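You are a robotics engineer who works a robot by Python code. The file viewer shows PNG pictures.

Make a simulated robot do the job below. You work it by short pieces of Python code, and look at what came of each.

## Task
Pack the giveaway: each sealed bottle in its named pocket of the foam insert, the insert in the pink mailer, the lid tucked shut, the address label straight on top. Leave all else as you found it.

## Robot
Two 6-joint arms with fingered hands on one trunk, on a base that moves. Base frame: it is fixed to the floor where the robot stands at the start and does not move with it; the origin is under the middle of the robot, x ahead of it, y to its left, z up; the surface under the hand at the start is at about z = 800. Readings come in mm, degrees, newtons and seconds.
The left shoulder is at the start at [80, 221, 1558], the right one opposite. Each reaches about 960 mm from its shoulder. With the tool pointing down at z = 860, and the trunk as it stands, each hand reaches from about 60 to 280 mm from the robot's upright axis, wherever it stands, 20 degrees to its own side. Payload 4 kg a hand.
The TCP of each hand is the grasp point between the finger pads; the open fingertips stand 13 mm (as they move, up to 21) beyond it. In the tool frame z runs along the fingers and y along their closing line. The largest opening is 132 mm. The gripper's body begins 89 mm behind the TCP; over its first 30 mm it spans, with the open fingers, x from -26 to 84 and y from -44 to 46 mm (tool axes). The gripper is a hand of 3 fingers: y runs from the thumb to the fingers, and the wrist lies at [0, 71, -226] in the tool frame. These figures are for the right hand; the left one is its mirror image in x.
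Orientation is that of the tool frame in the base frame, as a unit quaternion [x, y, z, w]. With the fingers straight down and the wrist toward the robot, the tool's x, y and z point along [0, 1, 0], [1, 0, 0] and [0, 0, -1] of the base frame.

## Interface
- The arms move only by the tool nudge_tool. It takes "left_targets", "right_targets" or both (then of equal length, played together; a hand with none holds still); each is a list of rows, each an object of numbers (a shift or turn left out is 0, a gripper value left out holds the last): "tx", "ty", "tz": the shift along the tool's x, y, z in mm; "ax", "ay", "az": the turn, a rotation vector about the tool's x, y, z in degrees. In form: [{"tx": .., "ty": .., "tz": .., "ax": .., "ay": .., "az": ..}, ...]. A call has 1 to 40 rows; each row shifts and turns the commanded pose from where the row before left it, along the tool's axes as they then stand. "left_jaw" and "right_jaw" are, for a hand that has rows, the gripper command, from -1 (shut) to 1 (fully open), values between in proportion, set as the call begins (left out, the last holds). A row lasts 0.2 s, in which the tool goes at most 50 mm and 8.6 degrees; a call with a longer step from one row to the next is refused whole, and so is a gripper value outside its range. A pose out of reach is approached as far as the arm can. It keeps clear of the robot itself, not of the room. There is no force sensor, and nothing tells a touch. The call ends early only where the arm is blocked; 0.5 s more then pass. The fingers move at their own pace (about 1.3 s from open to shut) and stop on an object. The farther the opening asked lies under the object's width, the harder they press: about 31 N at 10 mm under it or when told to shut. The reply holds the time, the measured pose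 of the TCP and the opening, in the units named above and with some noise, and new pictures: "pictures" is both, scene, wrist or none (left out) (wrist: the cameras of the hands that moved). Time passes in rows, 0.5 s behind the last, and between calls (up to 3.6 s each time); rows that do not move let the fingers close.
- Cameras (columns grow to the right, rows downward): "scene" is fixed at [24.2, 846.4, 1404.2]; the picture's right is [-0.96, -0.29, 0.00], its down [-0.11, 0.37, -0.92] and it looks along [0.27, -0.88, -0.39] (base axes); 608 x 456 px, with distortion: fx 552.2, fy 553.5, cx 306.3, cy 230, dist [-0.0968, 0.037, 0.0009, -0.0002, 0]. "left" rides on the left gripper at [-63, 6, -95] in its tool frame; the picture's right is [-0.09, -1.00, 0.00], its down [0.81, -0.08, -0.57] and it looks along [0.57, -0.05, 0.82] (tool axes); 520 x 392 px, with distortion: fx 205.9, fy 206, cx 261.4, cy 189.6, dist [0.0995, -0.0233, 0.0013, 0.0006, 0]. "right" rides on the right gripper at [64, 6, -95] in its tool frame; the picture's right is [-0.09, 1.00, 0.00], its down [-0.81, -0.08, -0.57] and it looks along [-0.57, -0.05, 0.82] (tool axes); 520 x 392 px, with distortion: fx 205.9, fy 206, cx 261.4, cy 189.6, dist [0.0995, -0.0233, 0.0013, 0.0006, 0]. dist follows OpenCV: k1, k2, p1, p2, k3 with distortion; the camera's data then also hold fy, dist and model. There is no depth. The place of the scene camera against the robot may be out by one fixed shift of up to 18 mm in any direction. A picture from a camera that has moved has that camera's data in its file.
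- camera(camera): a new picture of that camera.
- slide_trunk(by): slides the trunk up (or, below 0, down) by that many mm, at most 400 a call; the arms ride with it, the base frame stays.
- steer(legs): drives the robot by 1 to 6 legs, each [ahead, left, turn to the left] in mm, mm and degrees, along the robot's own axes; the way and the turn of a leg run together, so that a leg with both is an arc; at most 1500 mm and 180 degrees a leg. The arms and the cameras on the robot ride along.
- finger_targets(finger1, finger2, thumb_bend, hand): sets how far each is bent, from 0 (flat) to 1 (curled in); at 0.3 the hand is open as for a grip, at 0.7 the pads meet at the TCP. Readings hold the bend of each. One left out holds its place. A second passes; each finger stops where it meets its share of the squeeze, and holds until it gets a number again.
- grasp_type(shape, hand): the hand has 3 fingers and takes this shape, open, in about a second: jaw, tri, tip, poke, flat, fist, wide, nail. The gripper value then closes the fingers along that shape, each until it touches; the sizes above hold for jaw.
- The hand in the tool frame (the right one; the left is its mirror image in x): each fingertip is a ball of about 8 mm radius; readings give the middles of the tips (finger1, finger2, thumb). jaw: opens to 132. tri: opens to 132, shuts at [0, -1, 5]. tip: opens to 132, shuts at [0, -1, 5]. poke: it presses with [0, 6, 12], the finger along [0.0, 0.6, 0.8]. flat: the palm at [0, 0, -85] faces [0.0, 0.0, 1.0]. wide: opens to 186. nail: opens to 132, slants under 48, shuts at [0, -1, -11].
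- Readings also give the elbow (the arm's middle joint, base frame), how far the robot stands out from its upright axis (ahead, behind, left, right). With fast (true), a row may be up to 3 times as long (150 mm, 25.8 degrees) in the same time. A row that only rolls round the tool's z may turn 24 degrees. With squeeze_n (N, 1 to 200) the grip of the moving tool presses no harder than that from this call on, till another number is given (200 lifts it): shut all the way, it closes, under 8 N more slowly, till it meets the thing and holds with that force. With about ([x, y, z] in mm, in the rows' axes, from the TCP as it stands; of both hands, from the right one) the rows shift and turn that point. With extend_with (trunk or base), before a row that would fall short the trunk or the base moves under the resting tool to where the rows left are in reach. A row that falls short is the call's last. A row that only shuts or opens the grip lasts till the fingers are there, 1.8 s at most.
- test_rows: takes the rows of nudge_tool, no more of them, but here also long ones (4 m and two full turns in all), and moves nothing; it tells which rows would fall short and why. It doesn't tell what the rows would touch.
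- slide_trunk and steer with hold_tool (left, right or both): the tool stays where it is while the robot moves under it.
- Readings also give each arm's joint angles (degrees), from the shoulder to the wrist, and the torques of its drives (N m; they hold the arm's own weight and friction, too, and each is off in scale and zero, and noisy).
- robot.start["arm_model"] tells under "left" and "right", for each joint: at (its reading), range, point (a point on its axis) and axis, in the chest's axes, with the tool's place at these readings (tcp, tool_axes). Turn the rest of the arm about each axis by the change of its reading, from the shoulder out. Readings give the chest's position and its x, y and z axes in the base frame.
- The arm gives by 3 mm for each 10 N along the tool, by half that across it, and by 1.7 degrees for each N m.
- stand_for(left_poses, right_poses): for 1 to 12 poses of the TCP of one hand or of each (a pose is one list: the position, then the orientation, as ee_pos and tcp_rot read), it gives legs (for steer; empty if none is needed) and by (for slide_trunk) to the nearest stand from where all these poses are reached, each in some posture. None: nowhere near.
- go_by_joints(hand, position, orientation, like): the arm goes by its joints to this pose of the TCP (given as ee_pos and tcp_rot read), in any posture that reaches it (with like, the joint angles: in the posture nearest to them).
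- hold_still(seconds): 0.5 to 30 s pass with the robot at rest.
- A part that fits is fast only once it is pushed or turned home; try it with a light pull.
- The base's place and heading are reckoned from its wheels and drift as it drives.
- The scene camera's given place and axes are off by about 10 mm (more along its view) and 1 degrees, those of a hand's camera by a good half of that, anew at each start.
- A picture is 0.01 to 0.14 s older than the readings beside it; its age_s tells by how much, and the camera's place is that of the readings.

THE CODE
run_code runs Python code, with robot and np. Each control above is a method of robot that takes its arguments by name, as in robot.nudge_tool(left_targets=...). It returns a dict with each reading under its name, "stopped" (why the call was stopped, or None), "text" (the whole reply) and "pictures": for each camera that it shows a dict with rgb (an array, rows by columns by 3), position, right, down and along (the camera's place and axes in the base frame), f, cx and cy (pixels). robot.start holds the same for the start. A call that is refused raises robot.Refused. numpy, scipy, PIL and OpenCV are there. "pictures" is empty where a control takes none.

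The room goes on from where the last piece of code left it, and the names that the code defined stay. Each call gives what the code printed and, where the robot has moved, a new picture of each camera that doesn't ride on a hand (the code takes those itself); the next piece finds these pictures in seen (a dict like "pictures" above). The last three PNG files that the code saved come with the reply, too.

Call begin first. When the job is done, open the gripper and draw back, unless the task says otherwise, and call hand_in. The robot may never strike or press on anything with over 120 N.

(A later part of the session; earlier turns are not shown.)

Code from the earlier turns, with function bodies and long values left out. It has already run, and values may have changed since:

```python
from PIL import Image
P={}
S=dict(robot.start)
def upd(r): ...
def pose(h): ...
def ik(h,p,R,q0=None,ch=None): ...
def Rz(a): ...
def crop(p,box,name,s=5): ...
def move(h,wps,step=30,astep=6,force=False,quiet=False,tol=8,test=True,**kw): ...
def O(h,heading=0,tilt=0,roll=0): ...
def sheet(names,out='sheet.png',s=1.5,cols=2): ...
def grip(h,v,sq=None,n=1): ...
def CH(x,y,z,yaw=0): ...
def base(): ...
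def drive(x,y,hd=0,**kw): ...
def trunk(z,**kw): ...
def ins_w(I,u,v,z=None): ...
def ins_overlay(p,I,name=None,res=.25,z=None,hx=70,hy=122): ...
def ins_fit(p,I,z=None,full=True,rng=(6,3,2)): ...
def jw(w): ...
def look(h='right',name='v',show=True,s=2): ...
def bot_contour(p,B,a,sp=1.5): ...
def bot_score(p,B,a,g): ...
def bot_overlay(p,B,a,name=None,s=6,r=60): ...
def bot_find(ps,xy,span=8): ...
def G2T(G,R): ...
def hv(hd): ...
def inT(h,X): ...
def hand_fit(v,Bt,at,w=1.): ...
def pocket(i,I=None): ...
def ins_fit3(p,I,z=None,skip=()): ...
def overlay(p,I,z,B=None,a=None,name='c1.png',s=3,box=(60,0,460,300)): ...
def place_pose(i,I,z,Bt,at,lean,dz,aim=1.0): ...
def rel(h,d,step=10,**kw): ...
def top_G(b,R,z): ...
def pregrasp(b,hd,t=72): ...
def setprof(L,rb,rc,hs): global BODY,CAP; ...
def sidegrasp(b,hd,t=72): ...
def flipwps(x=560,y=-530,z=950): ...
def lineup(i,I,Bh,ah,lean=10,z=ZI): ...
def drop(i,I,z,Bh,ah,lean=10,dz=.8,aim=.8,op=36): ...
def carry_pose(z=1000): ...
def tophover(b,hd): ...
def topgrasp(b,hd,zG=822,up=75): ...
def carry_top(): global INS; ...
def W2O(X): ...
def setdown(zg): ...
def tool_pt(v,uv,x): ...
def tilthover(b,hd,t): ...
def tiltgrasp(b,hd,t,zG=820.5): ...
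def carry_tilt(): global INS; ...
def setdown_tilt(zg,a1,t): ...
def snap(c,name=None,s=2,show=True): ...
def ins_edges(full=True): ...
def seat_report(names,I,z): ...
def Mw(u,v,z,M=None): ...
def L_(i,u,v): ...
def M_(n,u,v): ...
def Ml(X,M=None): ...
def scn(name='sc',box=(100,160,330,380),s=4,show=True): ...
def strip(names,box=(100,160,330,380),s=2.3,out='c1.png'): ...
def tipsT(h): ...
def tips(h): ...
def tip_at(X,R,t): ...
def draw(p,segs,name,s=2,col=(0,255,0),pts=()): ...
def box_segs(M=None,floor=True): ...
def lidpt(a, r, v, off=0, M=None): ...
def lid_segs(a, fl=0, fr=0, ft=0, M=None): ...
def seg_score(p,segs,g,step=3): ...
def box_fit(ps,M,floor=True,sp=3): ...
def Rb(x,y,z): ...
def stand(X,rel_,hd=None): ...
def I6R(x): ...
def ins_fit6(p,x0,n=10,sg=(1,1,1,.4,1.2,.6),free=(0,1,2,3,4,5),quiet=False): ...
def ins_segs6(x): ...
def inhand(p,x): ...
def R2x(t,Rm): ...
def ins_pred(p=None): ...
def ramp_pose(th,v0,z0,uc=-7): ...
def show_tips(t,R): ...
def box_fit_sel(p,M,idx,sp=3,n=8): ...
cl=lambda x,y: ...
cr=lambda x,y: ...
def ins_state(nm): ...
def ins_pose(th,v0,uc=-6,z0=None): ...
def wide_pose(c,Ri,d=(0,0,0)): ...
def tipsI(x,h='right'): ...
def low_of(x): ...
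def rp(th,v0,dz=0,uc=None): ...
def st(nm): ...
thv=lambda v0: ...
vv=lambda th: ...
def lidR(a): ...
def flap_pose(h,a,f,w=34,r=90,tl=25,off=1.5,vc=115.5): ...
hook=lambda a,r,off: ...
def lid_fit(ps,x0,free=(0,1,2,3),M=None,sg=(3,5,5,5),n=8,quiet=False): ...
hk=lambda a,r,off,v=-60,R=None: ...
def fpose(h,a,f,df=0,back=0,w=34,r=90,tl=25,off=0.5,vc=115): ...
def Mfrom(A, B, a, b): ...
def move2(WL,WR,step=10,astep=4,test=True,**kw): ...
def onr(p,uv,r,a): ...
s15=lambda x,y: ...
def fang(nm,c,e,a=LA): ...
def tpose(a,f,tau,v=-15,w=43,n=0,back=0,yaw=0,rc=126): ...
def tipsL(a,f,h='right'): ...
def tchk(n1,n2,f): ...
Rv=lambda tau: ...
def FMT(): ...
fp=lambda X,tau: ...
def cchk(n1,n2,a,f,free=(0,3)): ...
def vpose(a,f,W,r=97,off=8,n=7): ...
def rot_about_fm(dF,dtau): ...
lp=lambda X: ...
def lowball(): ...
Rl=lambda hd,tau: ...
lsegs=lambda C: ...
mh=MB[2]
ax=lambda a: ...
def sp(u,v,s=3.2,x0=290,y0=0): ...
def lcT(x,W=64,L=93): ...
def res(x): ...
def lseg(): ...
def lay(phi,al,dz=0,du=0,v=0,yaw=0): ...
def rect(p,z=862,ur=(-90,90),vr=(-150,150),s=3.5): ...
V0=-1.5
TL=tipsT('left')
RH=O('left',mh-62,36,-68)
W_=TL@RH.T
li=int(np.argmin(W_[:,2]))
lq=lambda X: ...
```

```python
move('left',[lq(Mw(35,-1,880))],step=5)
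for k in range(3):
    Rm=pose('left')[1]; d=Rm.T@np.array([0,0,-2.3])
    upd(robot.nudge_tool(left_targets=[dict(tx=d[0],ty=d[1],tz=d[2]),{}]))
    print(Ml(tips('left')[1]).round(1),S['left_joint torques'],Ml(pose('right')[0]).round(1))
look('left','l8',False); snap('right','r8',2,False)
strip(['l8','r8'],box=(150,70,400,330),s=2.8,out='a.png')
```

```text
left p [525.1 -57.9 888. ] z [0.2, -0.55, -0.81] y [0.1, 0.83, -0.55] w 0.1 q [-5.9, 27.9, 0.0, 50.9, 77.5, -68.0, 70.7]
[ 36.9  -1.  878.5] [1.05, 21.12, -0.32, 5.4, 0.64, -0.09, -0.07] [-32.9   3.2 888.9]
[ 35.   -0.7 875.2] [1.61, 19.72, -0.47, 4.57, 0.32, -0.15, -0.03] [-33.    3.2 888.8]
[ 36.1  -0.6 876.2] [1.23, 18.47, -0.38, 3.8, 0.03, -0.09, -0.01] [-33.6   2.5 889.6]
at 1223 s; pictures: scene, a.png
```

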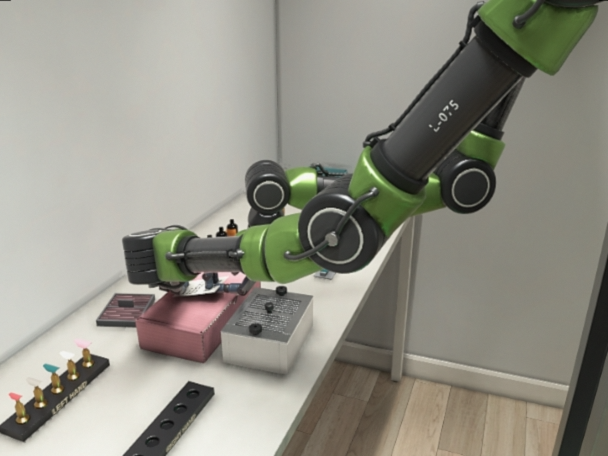

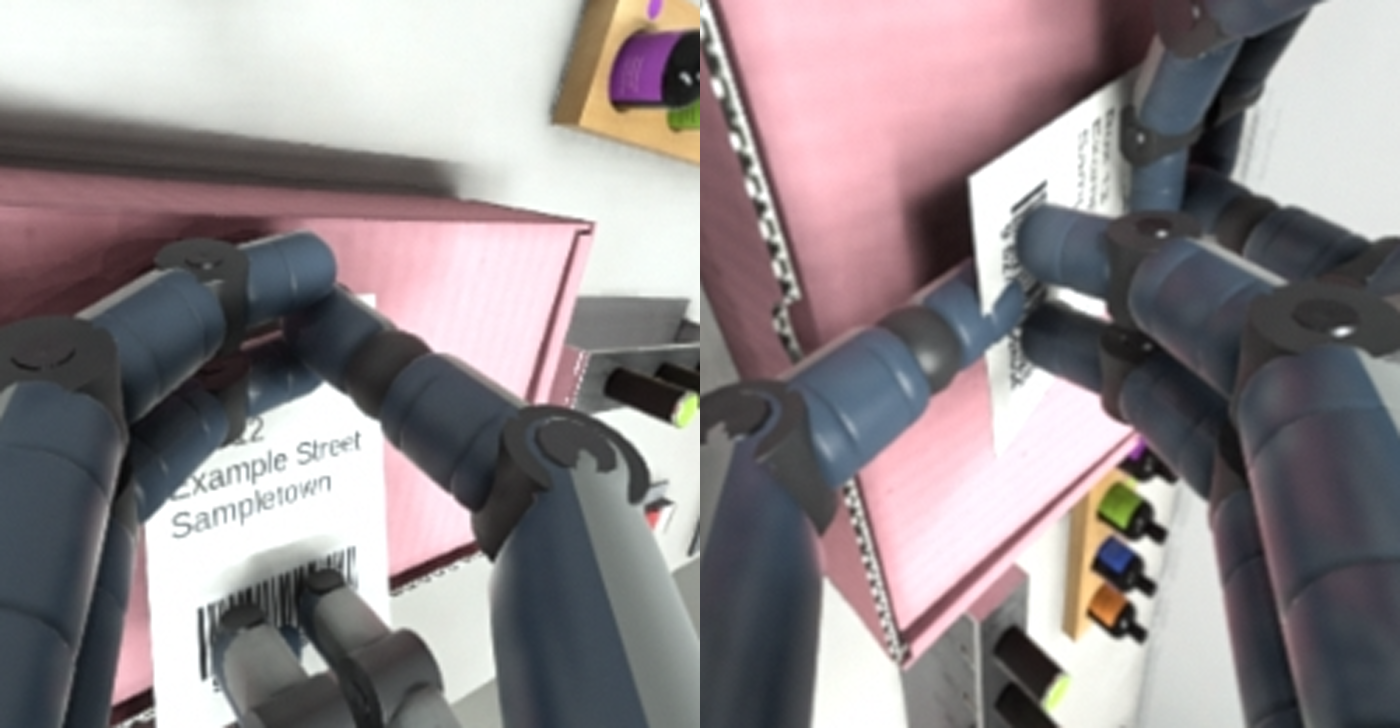

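```python
grip('right',jw(10),n=5)
upd(robot.hold_still(seconds=.5))
print(S['right_grip_width'],[Ml(t).round(1) for t in tips('right')],Ml(tips('left')[1]).round(1),S['left_joint torques'])
snap('left','l9',2,False); snap('right','r9',2,False)
strip(['l9','r9'],box=(150,70,400,330),s=2.8,out='a.png')
```

```text
10.3 [array([-21.9,  14.5, 893.4]), array([-21.1,  -9.4, 894.8]), array([-39.3,   2.1, 877.4])] [ 35.3  -2.2 874.8] [0.94, 18.15, -0.38, 4.49, 0.04, -0.21, 0.08]
at 1225 s; pictures: scene, a.png
```

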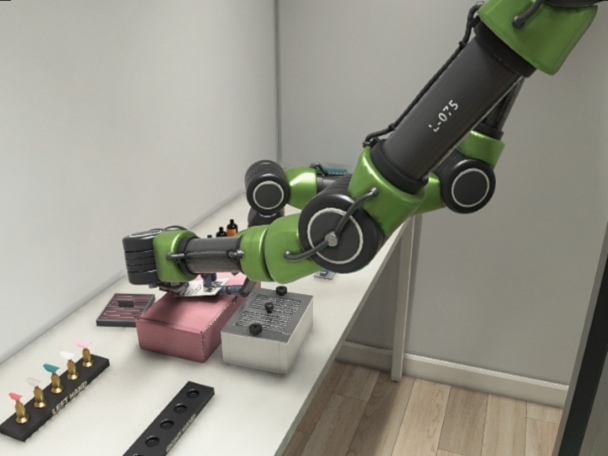

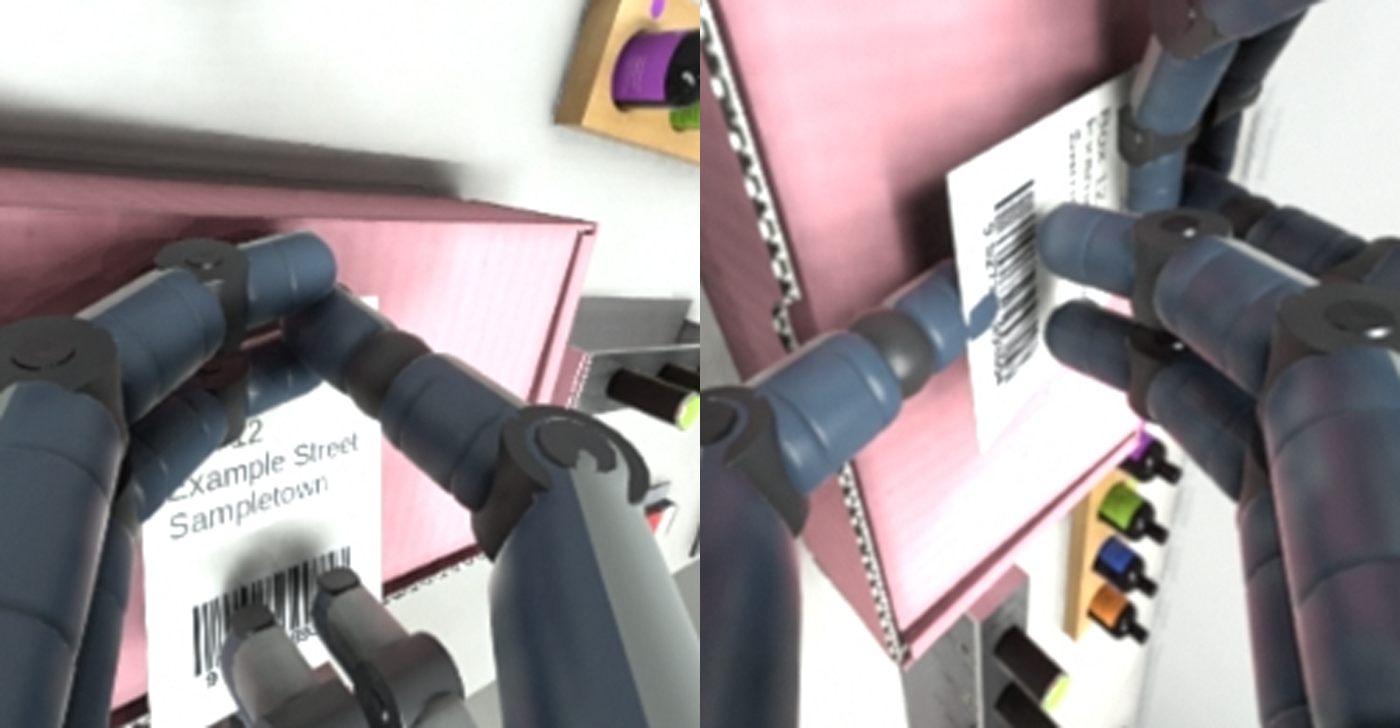

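```python
def both(dl,dr,n):
    a=pose('left')[1].T@(Rz(mh)@np.array(dl,float))/n; b=pose('right')[1].T@(Rz(mh)@np.array(dr,float))/n
    f=lambda d:dict(tx=float(d[0]),ty=float(d[1]),tz=float(d[2]))
    r=upd(robot.nudge_tool(left_targets=[f(a)]*n,right_targets=[f(b)]*n)); print(r['stopped'],[Ml(t).round(1) for t in tips('right')],Ml(tips('left')[1]).round(1),S['left_joint torques'])
both((0,0,-1),(-9,0,0),5)
snap('left','l9',2,False); snap('right','r9',2,False)
strip(['l9','r9'],box=(150,70,400,330),s=2.8,out='a.png')
both((0,0,-1.5),(-12,0,0),7)
snap('left','l10',2,False); snap('right','r10',2,False)
strip(['l10','r10'],box=(150,70,400,330),s=2.8,out='b.png')
```

```text
None [array([-30.2,  12.5, 894.3]), array([-29.5, -11.5, 895.8]), array([-48.6,  -0.1, 878.3])] [ 35.1  -2.2 874.5] [0.64, 17.88, -0.43, 3.86, -0.04, -0.29, 0.11]
None [array([-41.4,  14.5, 897.5]), array([-41.2,  -8.6, 897.7]), array([-61.2,   2.2, 879.3])] [ 36.   -1.1 871.6] [0.33, 18.71, -0.41, 4.81, 0.18, -0.22, 0.12]
at 1229 s; pictures: scene, a.png, b.png
```

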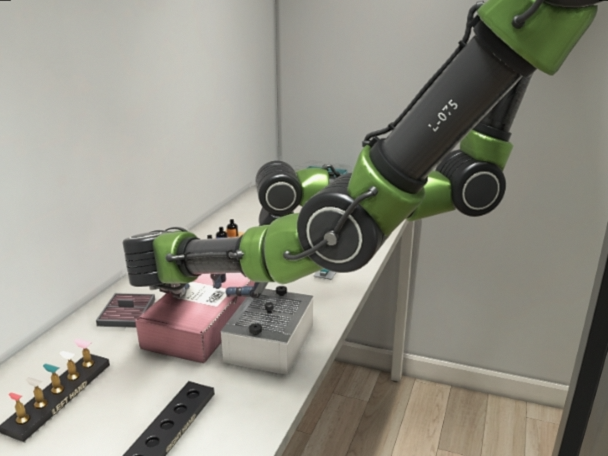

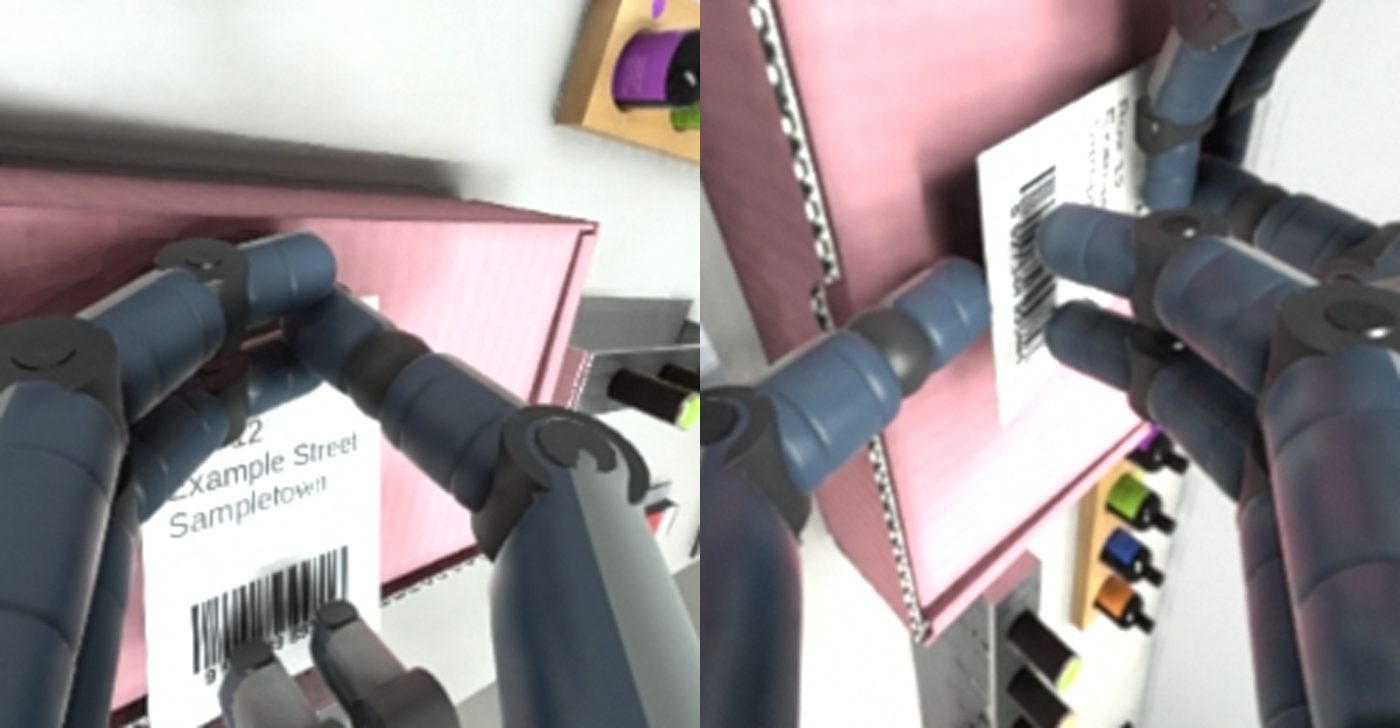

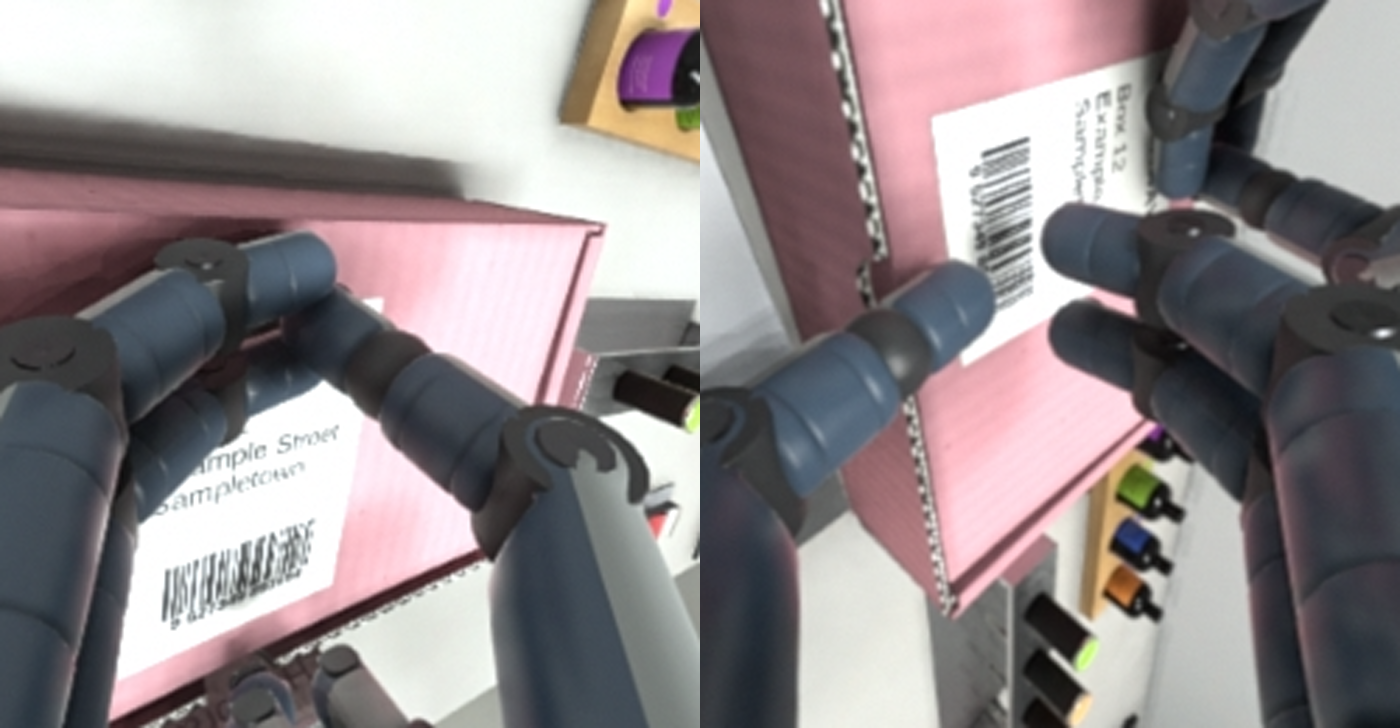

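```python
both((0,0,12),(-5,0,25),5)
move('right',[(Mw(-70,-20,990),Rv(40))],step=15)
move('left',[(Mw(45,30,925),O('left',mh-62,38,-70)),(Mw(45,50,965),O('left',mh-62,40,-70))],step=12)
grip('left',jw(110),sq=30,n=7)
look('left','l11',False); snap('right','r11',2,False)
Image.fromarray(np.vstack([rect(P['l11'],863),rect(P['r11'],863)])).save('a.png'); sheet(['l11','r11'],'b.png',s=1.5)
```

```text
None [array([-45. ,  10.3, 920.2]), array([-44.8, -12.8, 920.3]), array([-64.9,  -2. , 902. ])] [ 35.4  -2.1 881.4] [1.16, 20.91, -0.4, 5.68, 0.58, -0.12, -0.06]
NOT MOVED: ik err 3.5030566098300415 jump 3.0215983436108473 [ -25.3   11.7    0.   103.8    0.  -115.    24.7]
Traceback (most recent call last):
  File "code233", line 2, in <module>
    move('right',[(Mw(-70,-20,990),Rv(40))],step=15)
    ~~~~^^^^^^^^^^^^^^^^^^^^^^^^^^^^^^^^^^^^^^^^^^^^
  File "code7", line 7, in move
    print('NOT MOVED: ik err',w,'jump',j,q); raise RuntimeError('ik')
                                             ^^^^^^^^^^^^^^^^^^^^^^^^
RuntimeError: ik
at 1230 s; pictures: scene
```

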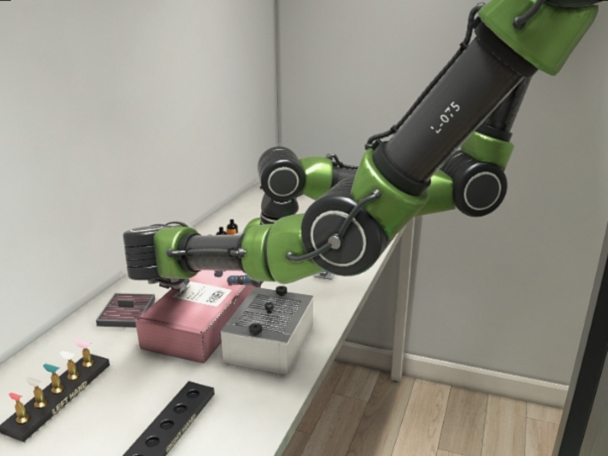

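```python
move('right',[(Mw(-60,-30,975),Rv(47))],step=15)
move('left',[(Mw(45,30,925),O('left',mh-62,38,-70)),(Mw(45,50,970),O('left',mh-62,40,-70))],step=12)
grip('left',jw(110),sq=30,n=7)
look('left','l11',False); snap('right','r11',2,False)
Image.fromarray(np.vstack([rect(P['l11'],863),rect(P['r11'],863)])).save('a.png'); sheet(['l11','r11'],'b.png',s=1.5)
```

```text
right p [414.9 -71.5 975.5] z [0.73, -0.11, -0.68] y [0.67, -0.09, 0.73] w 11.1 q [-25.6, 7.4, 0.0, 105.3, -3.2, -106.1, 23.7]
left p [532.3  -8.9 972.7] z [0.22, -0.6, -0.77] y [0.08, 0.8, -0.6] w 0.1 q [0.2, 23.1, 0.0, 70.4, 77.1, -75.4, 83.6]
at 1237 s; pictures: scene, a.png, b.png
```

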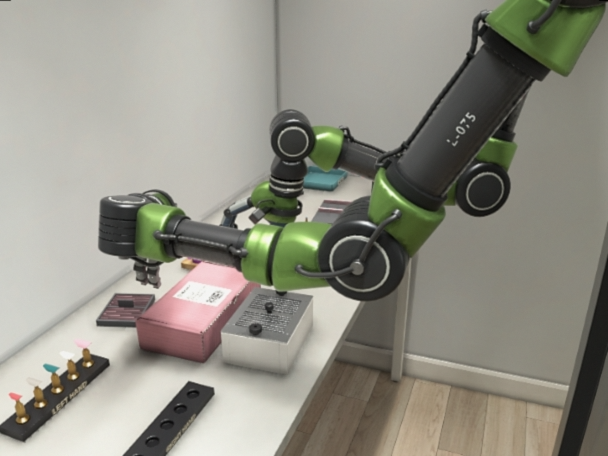

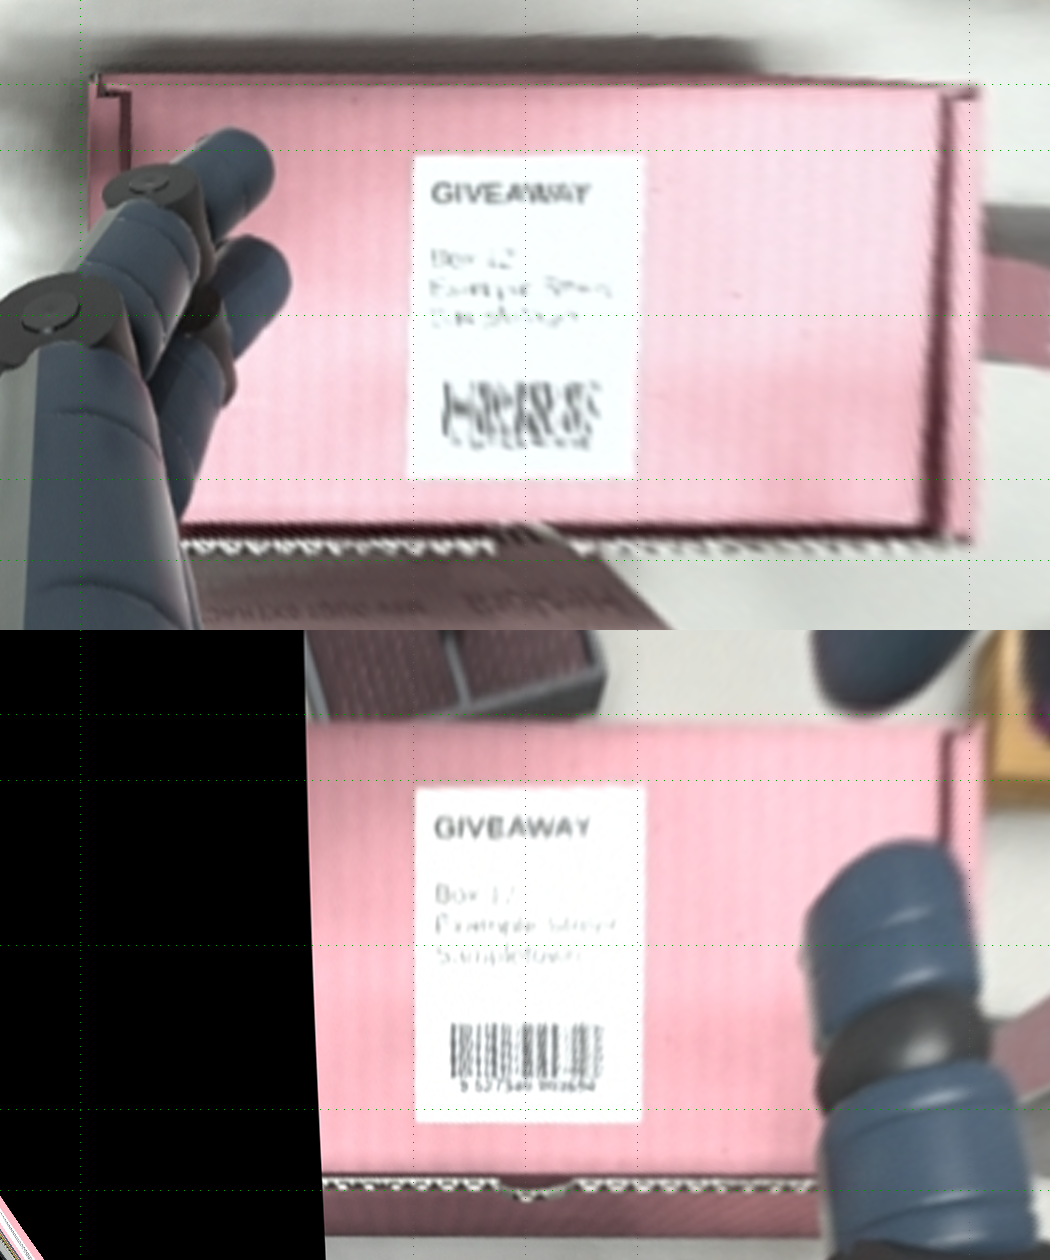

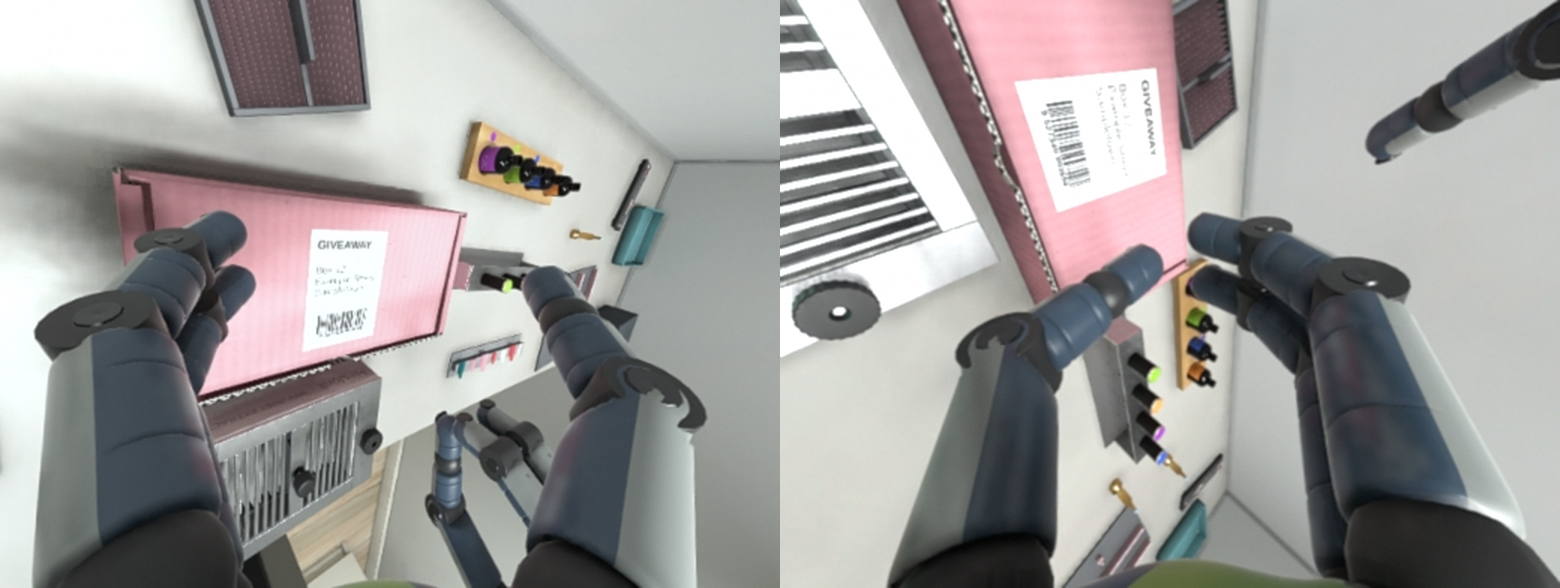

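```python
move('right',[(Mw(-70,-190,1010),Rv(62))],step=25)
grip('left',-1,sq=30,n=9)
upd(robot.hold_still(seconds=.5)); TL=tipsT('left'); print(TL)
RH=O('left',mh-55,28,-68); W_=TL@RH.T; li=int(np.argmin(W_[:,2])); print(li,(W_-W_[li])@Rz(mh))
print(ik('left',*lq(Mw(35,-22,865))),ik('left',*lq(Mw(-35,22,865))))
def vz(dz,n):
    d=pose('left')[1].T@np.array([0,0,dz/n]); r=upd(robot.nudge_tool(left_targets=[dict(tx=float(d[0]),ty=float(d[1]),tz=float(d[2]))]*n+[{}])); print(r['stopped'],Ml(tips('left')[li]).round(1),S['left_joint torques'])
move('left',[lq(Mw(0,0,900)),lq(Mw(0,-1,878))],step=10); print(S['left_joint torques'])
vz(-6,3); vz(-3,2); vz(-3,2)
```

```text
right p [ 383.9 -229.7 1011.7] z [0.87, -0.12, -0.47] y [0.46, -0.07, 0.88] w 11.2 q [-3.1, -6.6, 0.0, 121.0, -0.5, -92.2, 2.4]
[[-11.9  -0.5   2.6]
 [ 12.    1.5   3.1]
 [  0.2   1.4   0.1]]
1 [[22.9  4.7  5.5]
 [ 0.   0.   0. ]
 [10.4  4.1  4.8]]
(array([-10.9,  28.3,   0. ,  51. ,  68.9, -57.2,  81.3]), np.float64(9.103177467324437e-13)) (array([ -7.4,  13.5,   0. ,  73.3,  65.3, -63.4,  87.6]), np.float64(1.6875240291718135e-12))
left p [489.5 -50.8 880.5] z [0.21, -0.42, -0.88] y [-0.04, 0.9, -0.44] w 0.1 q [-9.2, 18.9, 0.0, 67.8, 65.3, -61.5, 88.1]
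[0.97, 18.23, -0.42, 5.74, 0.54, 0.2, -0.06]
None [ -1.1  -1.  871.6] [1.07, 17.9, -0.29, 5.76, 0.53, 0.17, -0.06]
None [ -1.8   0.3 868.8] [1.05, 17.98, -0.5, 5.24, 0.33, 0.24, -0.09]
None [ -0.3   0.4 869.6] [1.43, 15.88, -0.49, 3.66, -0.27, -0.04, 0.02]
at 1251 s; pictures: scene
```

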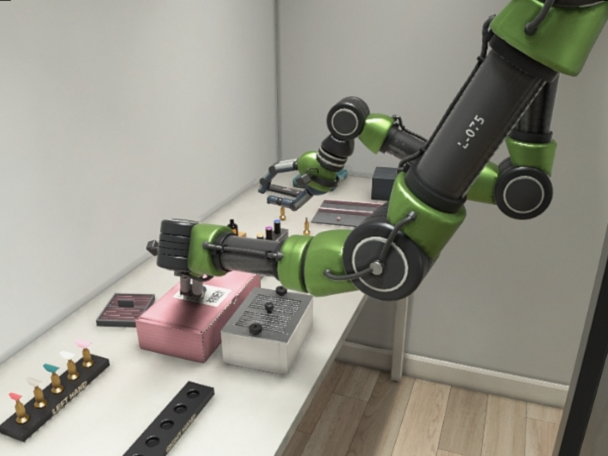

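```python
vz(-3,2); upd(robot.hold_still(seconds=1.5)); print(S['left_joint torques'])
vz(18,4)
for u,v in [(33,19),(33,-21),(-33,-21),(-33,19)]:
    move('left',[lq(Mw(u,v,882)),lq(Mw(u,v,875))],step=15,quiet=True); t0=S['left_joint torques']; print(u,v,t0)
    vz(-11,5); upd(robot.hold_still(seconds=.8)); print(S['left_joint torques'])
    vz(18,4)
move('left',[(Mw(20,30,925),O('left',mh-58,35,-70)),(Mw(30,40,975),O('left',mh-62,40,-70))],step=15)
grip('left',1,sq=30,n=8)
look('left','l12',False)
Image.fromarray(rect(P['l12'],863)).save('a.png'); crop(P['l12'],(40,40,380,330),'b.png',3)
```

```text
None [ -0.2   0.6 869.4] [2.26, 12.74, -0.37, 0.85, -1.2, 0.2, -0.1]
[2.2, 12.34, -0.44, 1.15, -1.38, 0.3, -0.12]
None [ -1.1  -0.1 883.4] [1.42, 18.48, -0.46, 6.29, 0.44, 0.03, 0.02]
33 19 [1.09, 20.19, -0.45, 5.67, 0.52, 0.11, -0.06]
None [ 33.3  17.7 870.9] [0.08, 14.43, -0.38, 1.32, -0.71, -0.04, 0.04]
[1.21, 13.08, -0.45, 1.23, -1.03, 0.01, 0.03]
None [ 33.3  16.2 884.5] [1.13, 20.14, -0.42, 5.74, 0.46, 0.03, 0.01]
33 -21 [0.76, 19.89, -0.36, 5.68, 0.53, 0.13, -0.05]
None [ 33.6 -22.3 871.8] [1.93, 16.14, -0.45, 2.17, -0.7, 0.25, -0.12]
[2.1, 15.96, -0.34, 2.27, -0.97, 0.44, -0.16]
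None [ 32.9 -20.7 885.2] [0.78, 20.82, -0.42, 5.6, 0.39, 0.07, 0.02]
-33 -21 [1.51, 17.18, -0.45, 6.03, 0.47, 0.14, -0.04]
None [-32.8 -22.2 869.2] [1.8, 13.65, -0.42, 2.88, -0.43, 0.05, -0.04]
[1.72, 13.57, -0.44, 3.05, -0.63, 0.14, -0.07]
None [-31.  -20.9 882. ] [1.41, 16.57, -0.49, 6.38, 0.43, 0.09, 0.02]
-33 19 [0.76, 16.17, -0.48, 5.83, 0.47, 0.22, -0.05]
None [-34.3  16.2 869.3] [1.15, 15.36, -0.34, 4.87, 0.08, -0.01, 0.03]
[1.2, 15.07, -0.46, 4.92, 0.09, 0.09, -0.01]
None [-34.8  17.7 885.4] [1.05, 16.11, -0.46, 6.42, 0.43, 0.08, 0.05]
left p [516.8 -17.1 975.2] z [0.22, -0.61, -0.76] y [0.08, 0.79, -0.61] w 0.1 q [-0.8, 20.7, 0.0, 74.1, 77.0, -74.8, 85.2]
at 1280 s; pictures: scene, a.png, b.png
```

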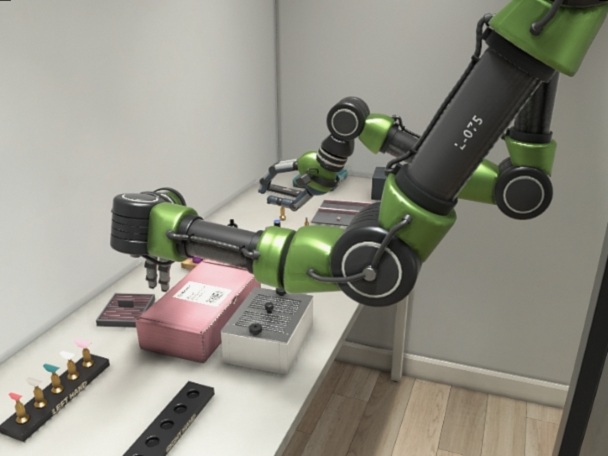

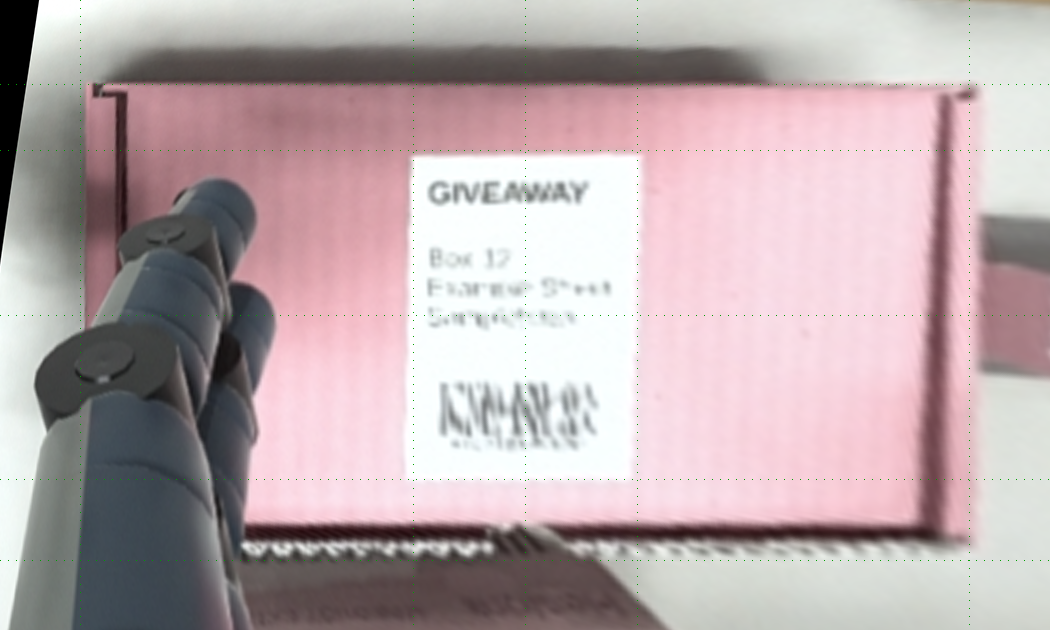

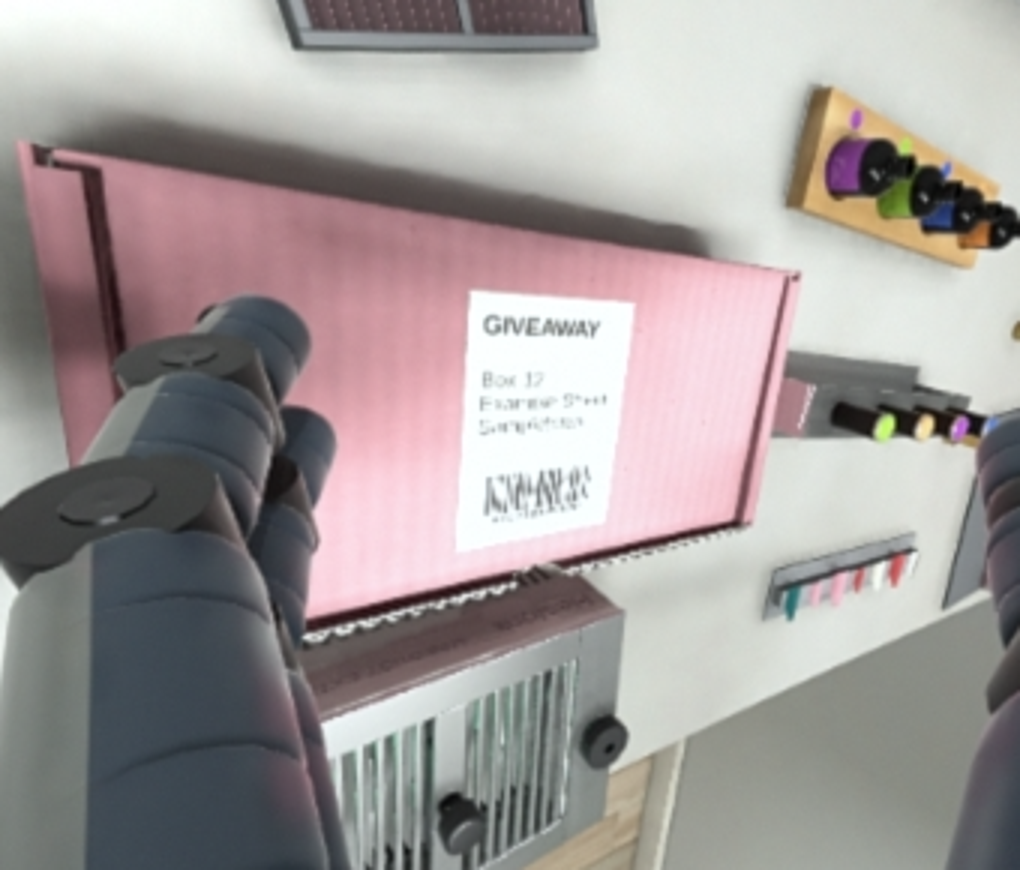

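```python
grip('left',-1,sq=30,n=9)
move('left',[lq(Mw(-20,19,910)),lq(Mw(-33,19,882)),lq(Mw(-33,19,875))],step=12,quiet=True); print(S['left_joint torques'])
vz(-11,5)
for k in range(3):
    if S['left_joint torques'][3]<2.8: break
    vz(-1.5,1)
upd(robot.hold_still(seconds=1)); print(S['left_joint torques'])
vz(20,4)
move('left',[(Mw(-10,50,940),O('left',mh-55,38,-68)),(Mw(-10,130,1000),O('left',mh-50,52,-35)),(Mw(-55,225,1000),O('left',mh-45,78))],step=20)
grip('left',1,sq=30,n=8)
move('right',[(Mw(-90,-230,1040),Rv(70))],step=25)
grip('right',1,sq=30,n=8)
look('left','l13',True); snap('right','r13',2,False)
trunk(1540)
```

```text
[0.73, 15.73, -0.4, 5.9, 0.52, 0.17, -0.05]
None [-34.1  19.1 868.1] [1.15, 13.09, -0.42, 2.62, -0.34, -0.17, -0.01]
[0.81, 12.99, -0.37, 3.02, -0.37, -0.04, 0.0]
None [-35.3  20.2 883.3] [1.63, 15.9, -0.35, 6.4, 0.56, 0.12, -0.08]
left p [ 457.1  176.1 1000. ] z [0.59, -0.78, -0.21] y [0.8, 0.6, -0.0] w 0.0 q [26.8, 8.6, 0.0, 81.3, 80.3, -111.4, 4.1]
right p [ 357.3 -265.2 1041.4] z [0.93, -0.14, -0.35] y [0.34, -0.05, 0.94] w 11.2 q [4.4, -12.6, 0.0, 127.5, 2.4, -85.2, -4.4]
chest [-146.3, 55.9, 1539.0] None
at 1308 s; pictures: scene, l13.png
```

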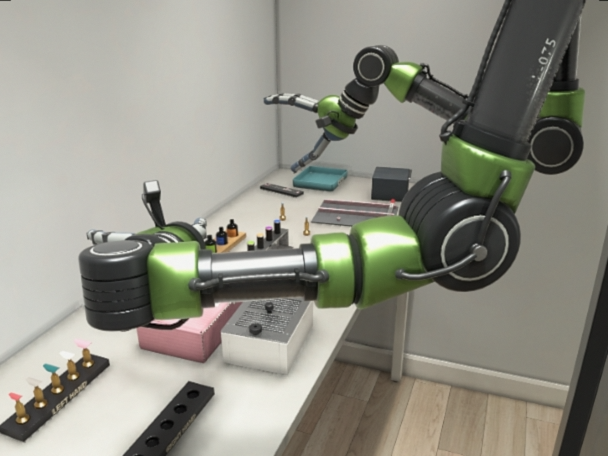

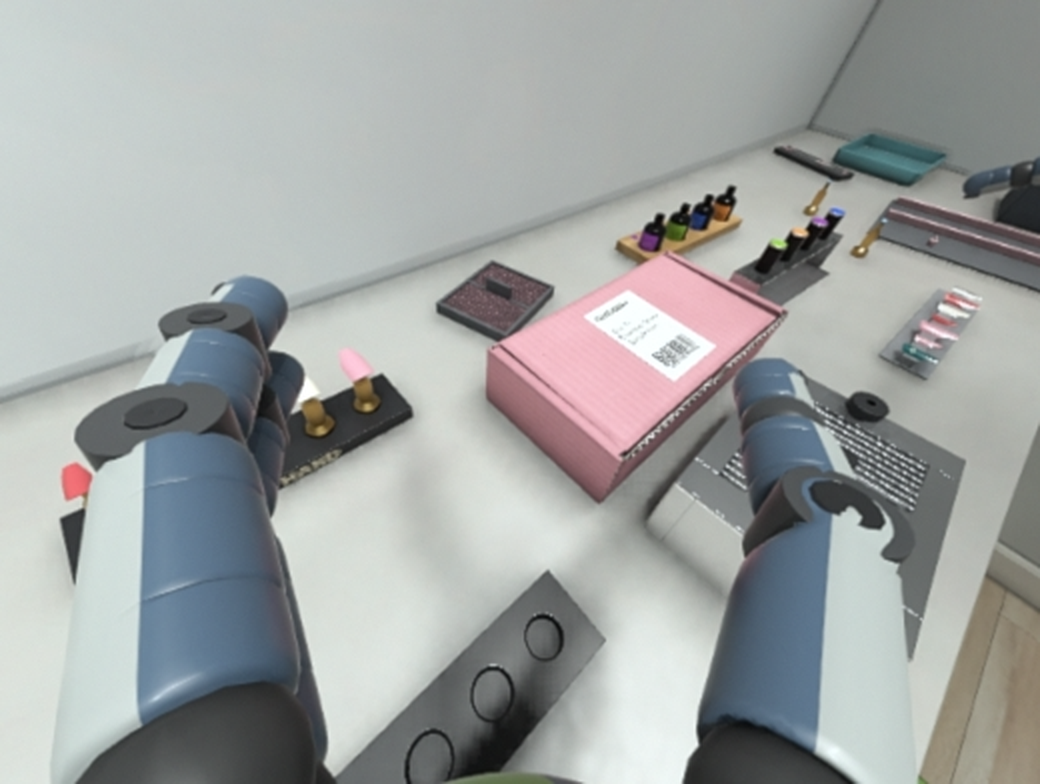

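```python
upd(robot.steer(legs=[[-280,0,0]])); print(base(),S['stopped'])
upd(robot.hold_still(seconds=3))
p=snap('scene'); p0=robot.start['pictures']['scene']
bx=(0,150,440,456)
a=Image.fromarray(p0['rgb']).crop(bx).resize((880,612),Image.BICUBIC); b=Image.fromarray(p['rgb']).crop(bx).resize((880,612),Image.BICUBIC)
o=Image.new('RGB',(880,1224)); o.paste(a,(0,0)); o.paste(b,(0,612)); o.save('a.png')
print(S['left_grip_width'],S['right_grip_width'],pose('left')[0],pose('right')[0])
```

```text
[-426.7  101.1   -9.3] None
131.4 131.2 [ 177.  218. 1090.] [  74.4 -226.3 1131.1]
at 1314 s; pictures: scene, a.png
```

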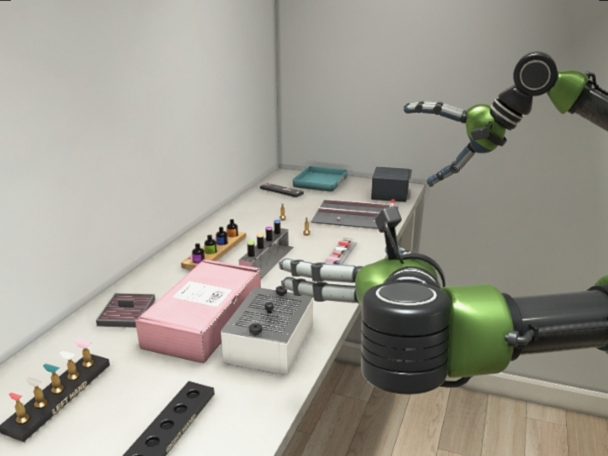

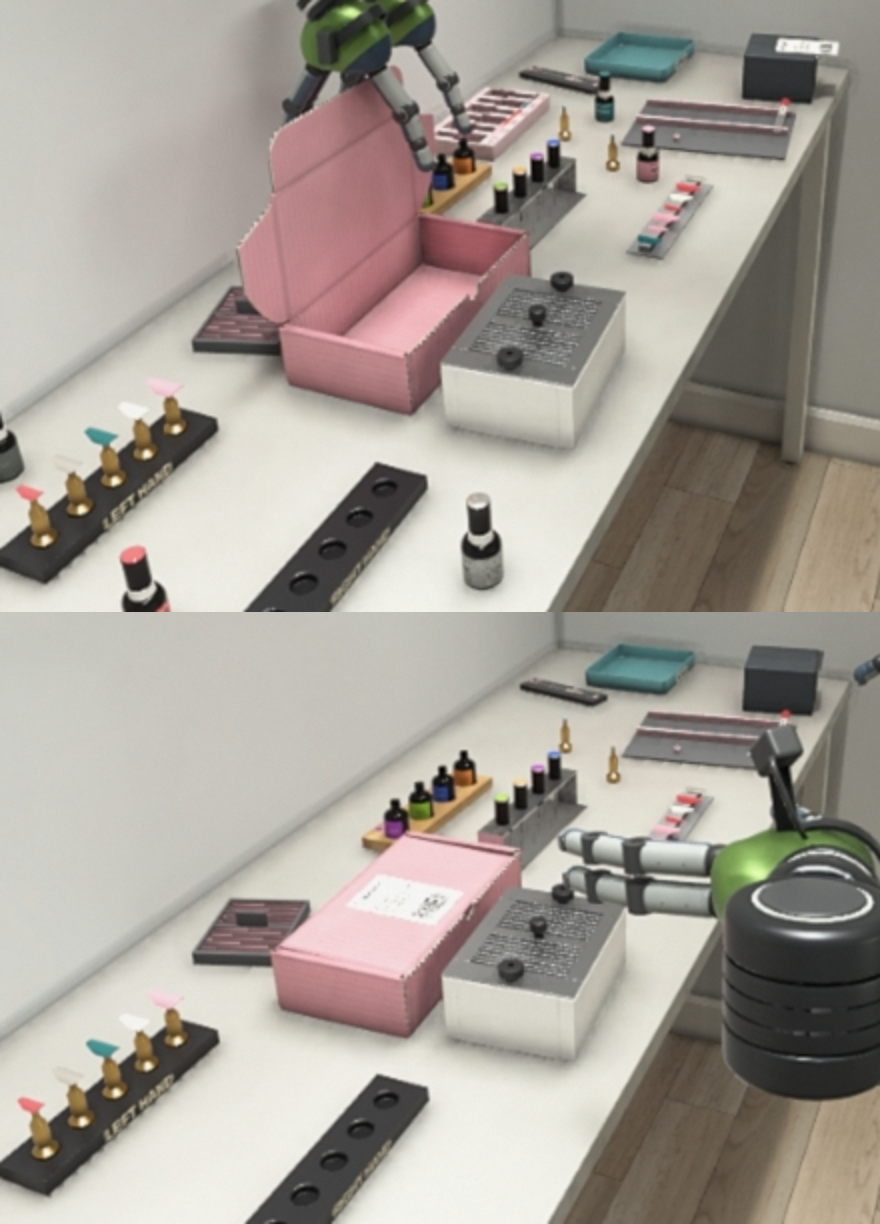

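Request:
hand_in()

```text
Handed in.
```

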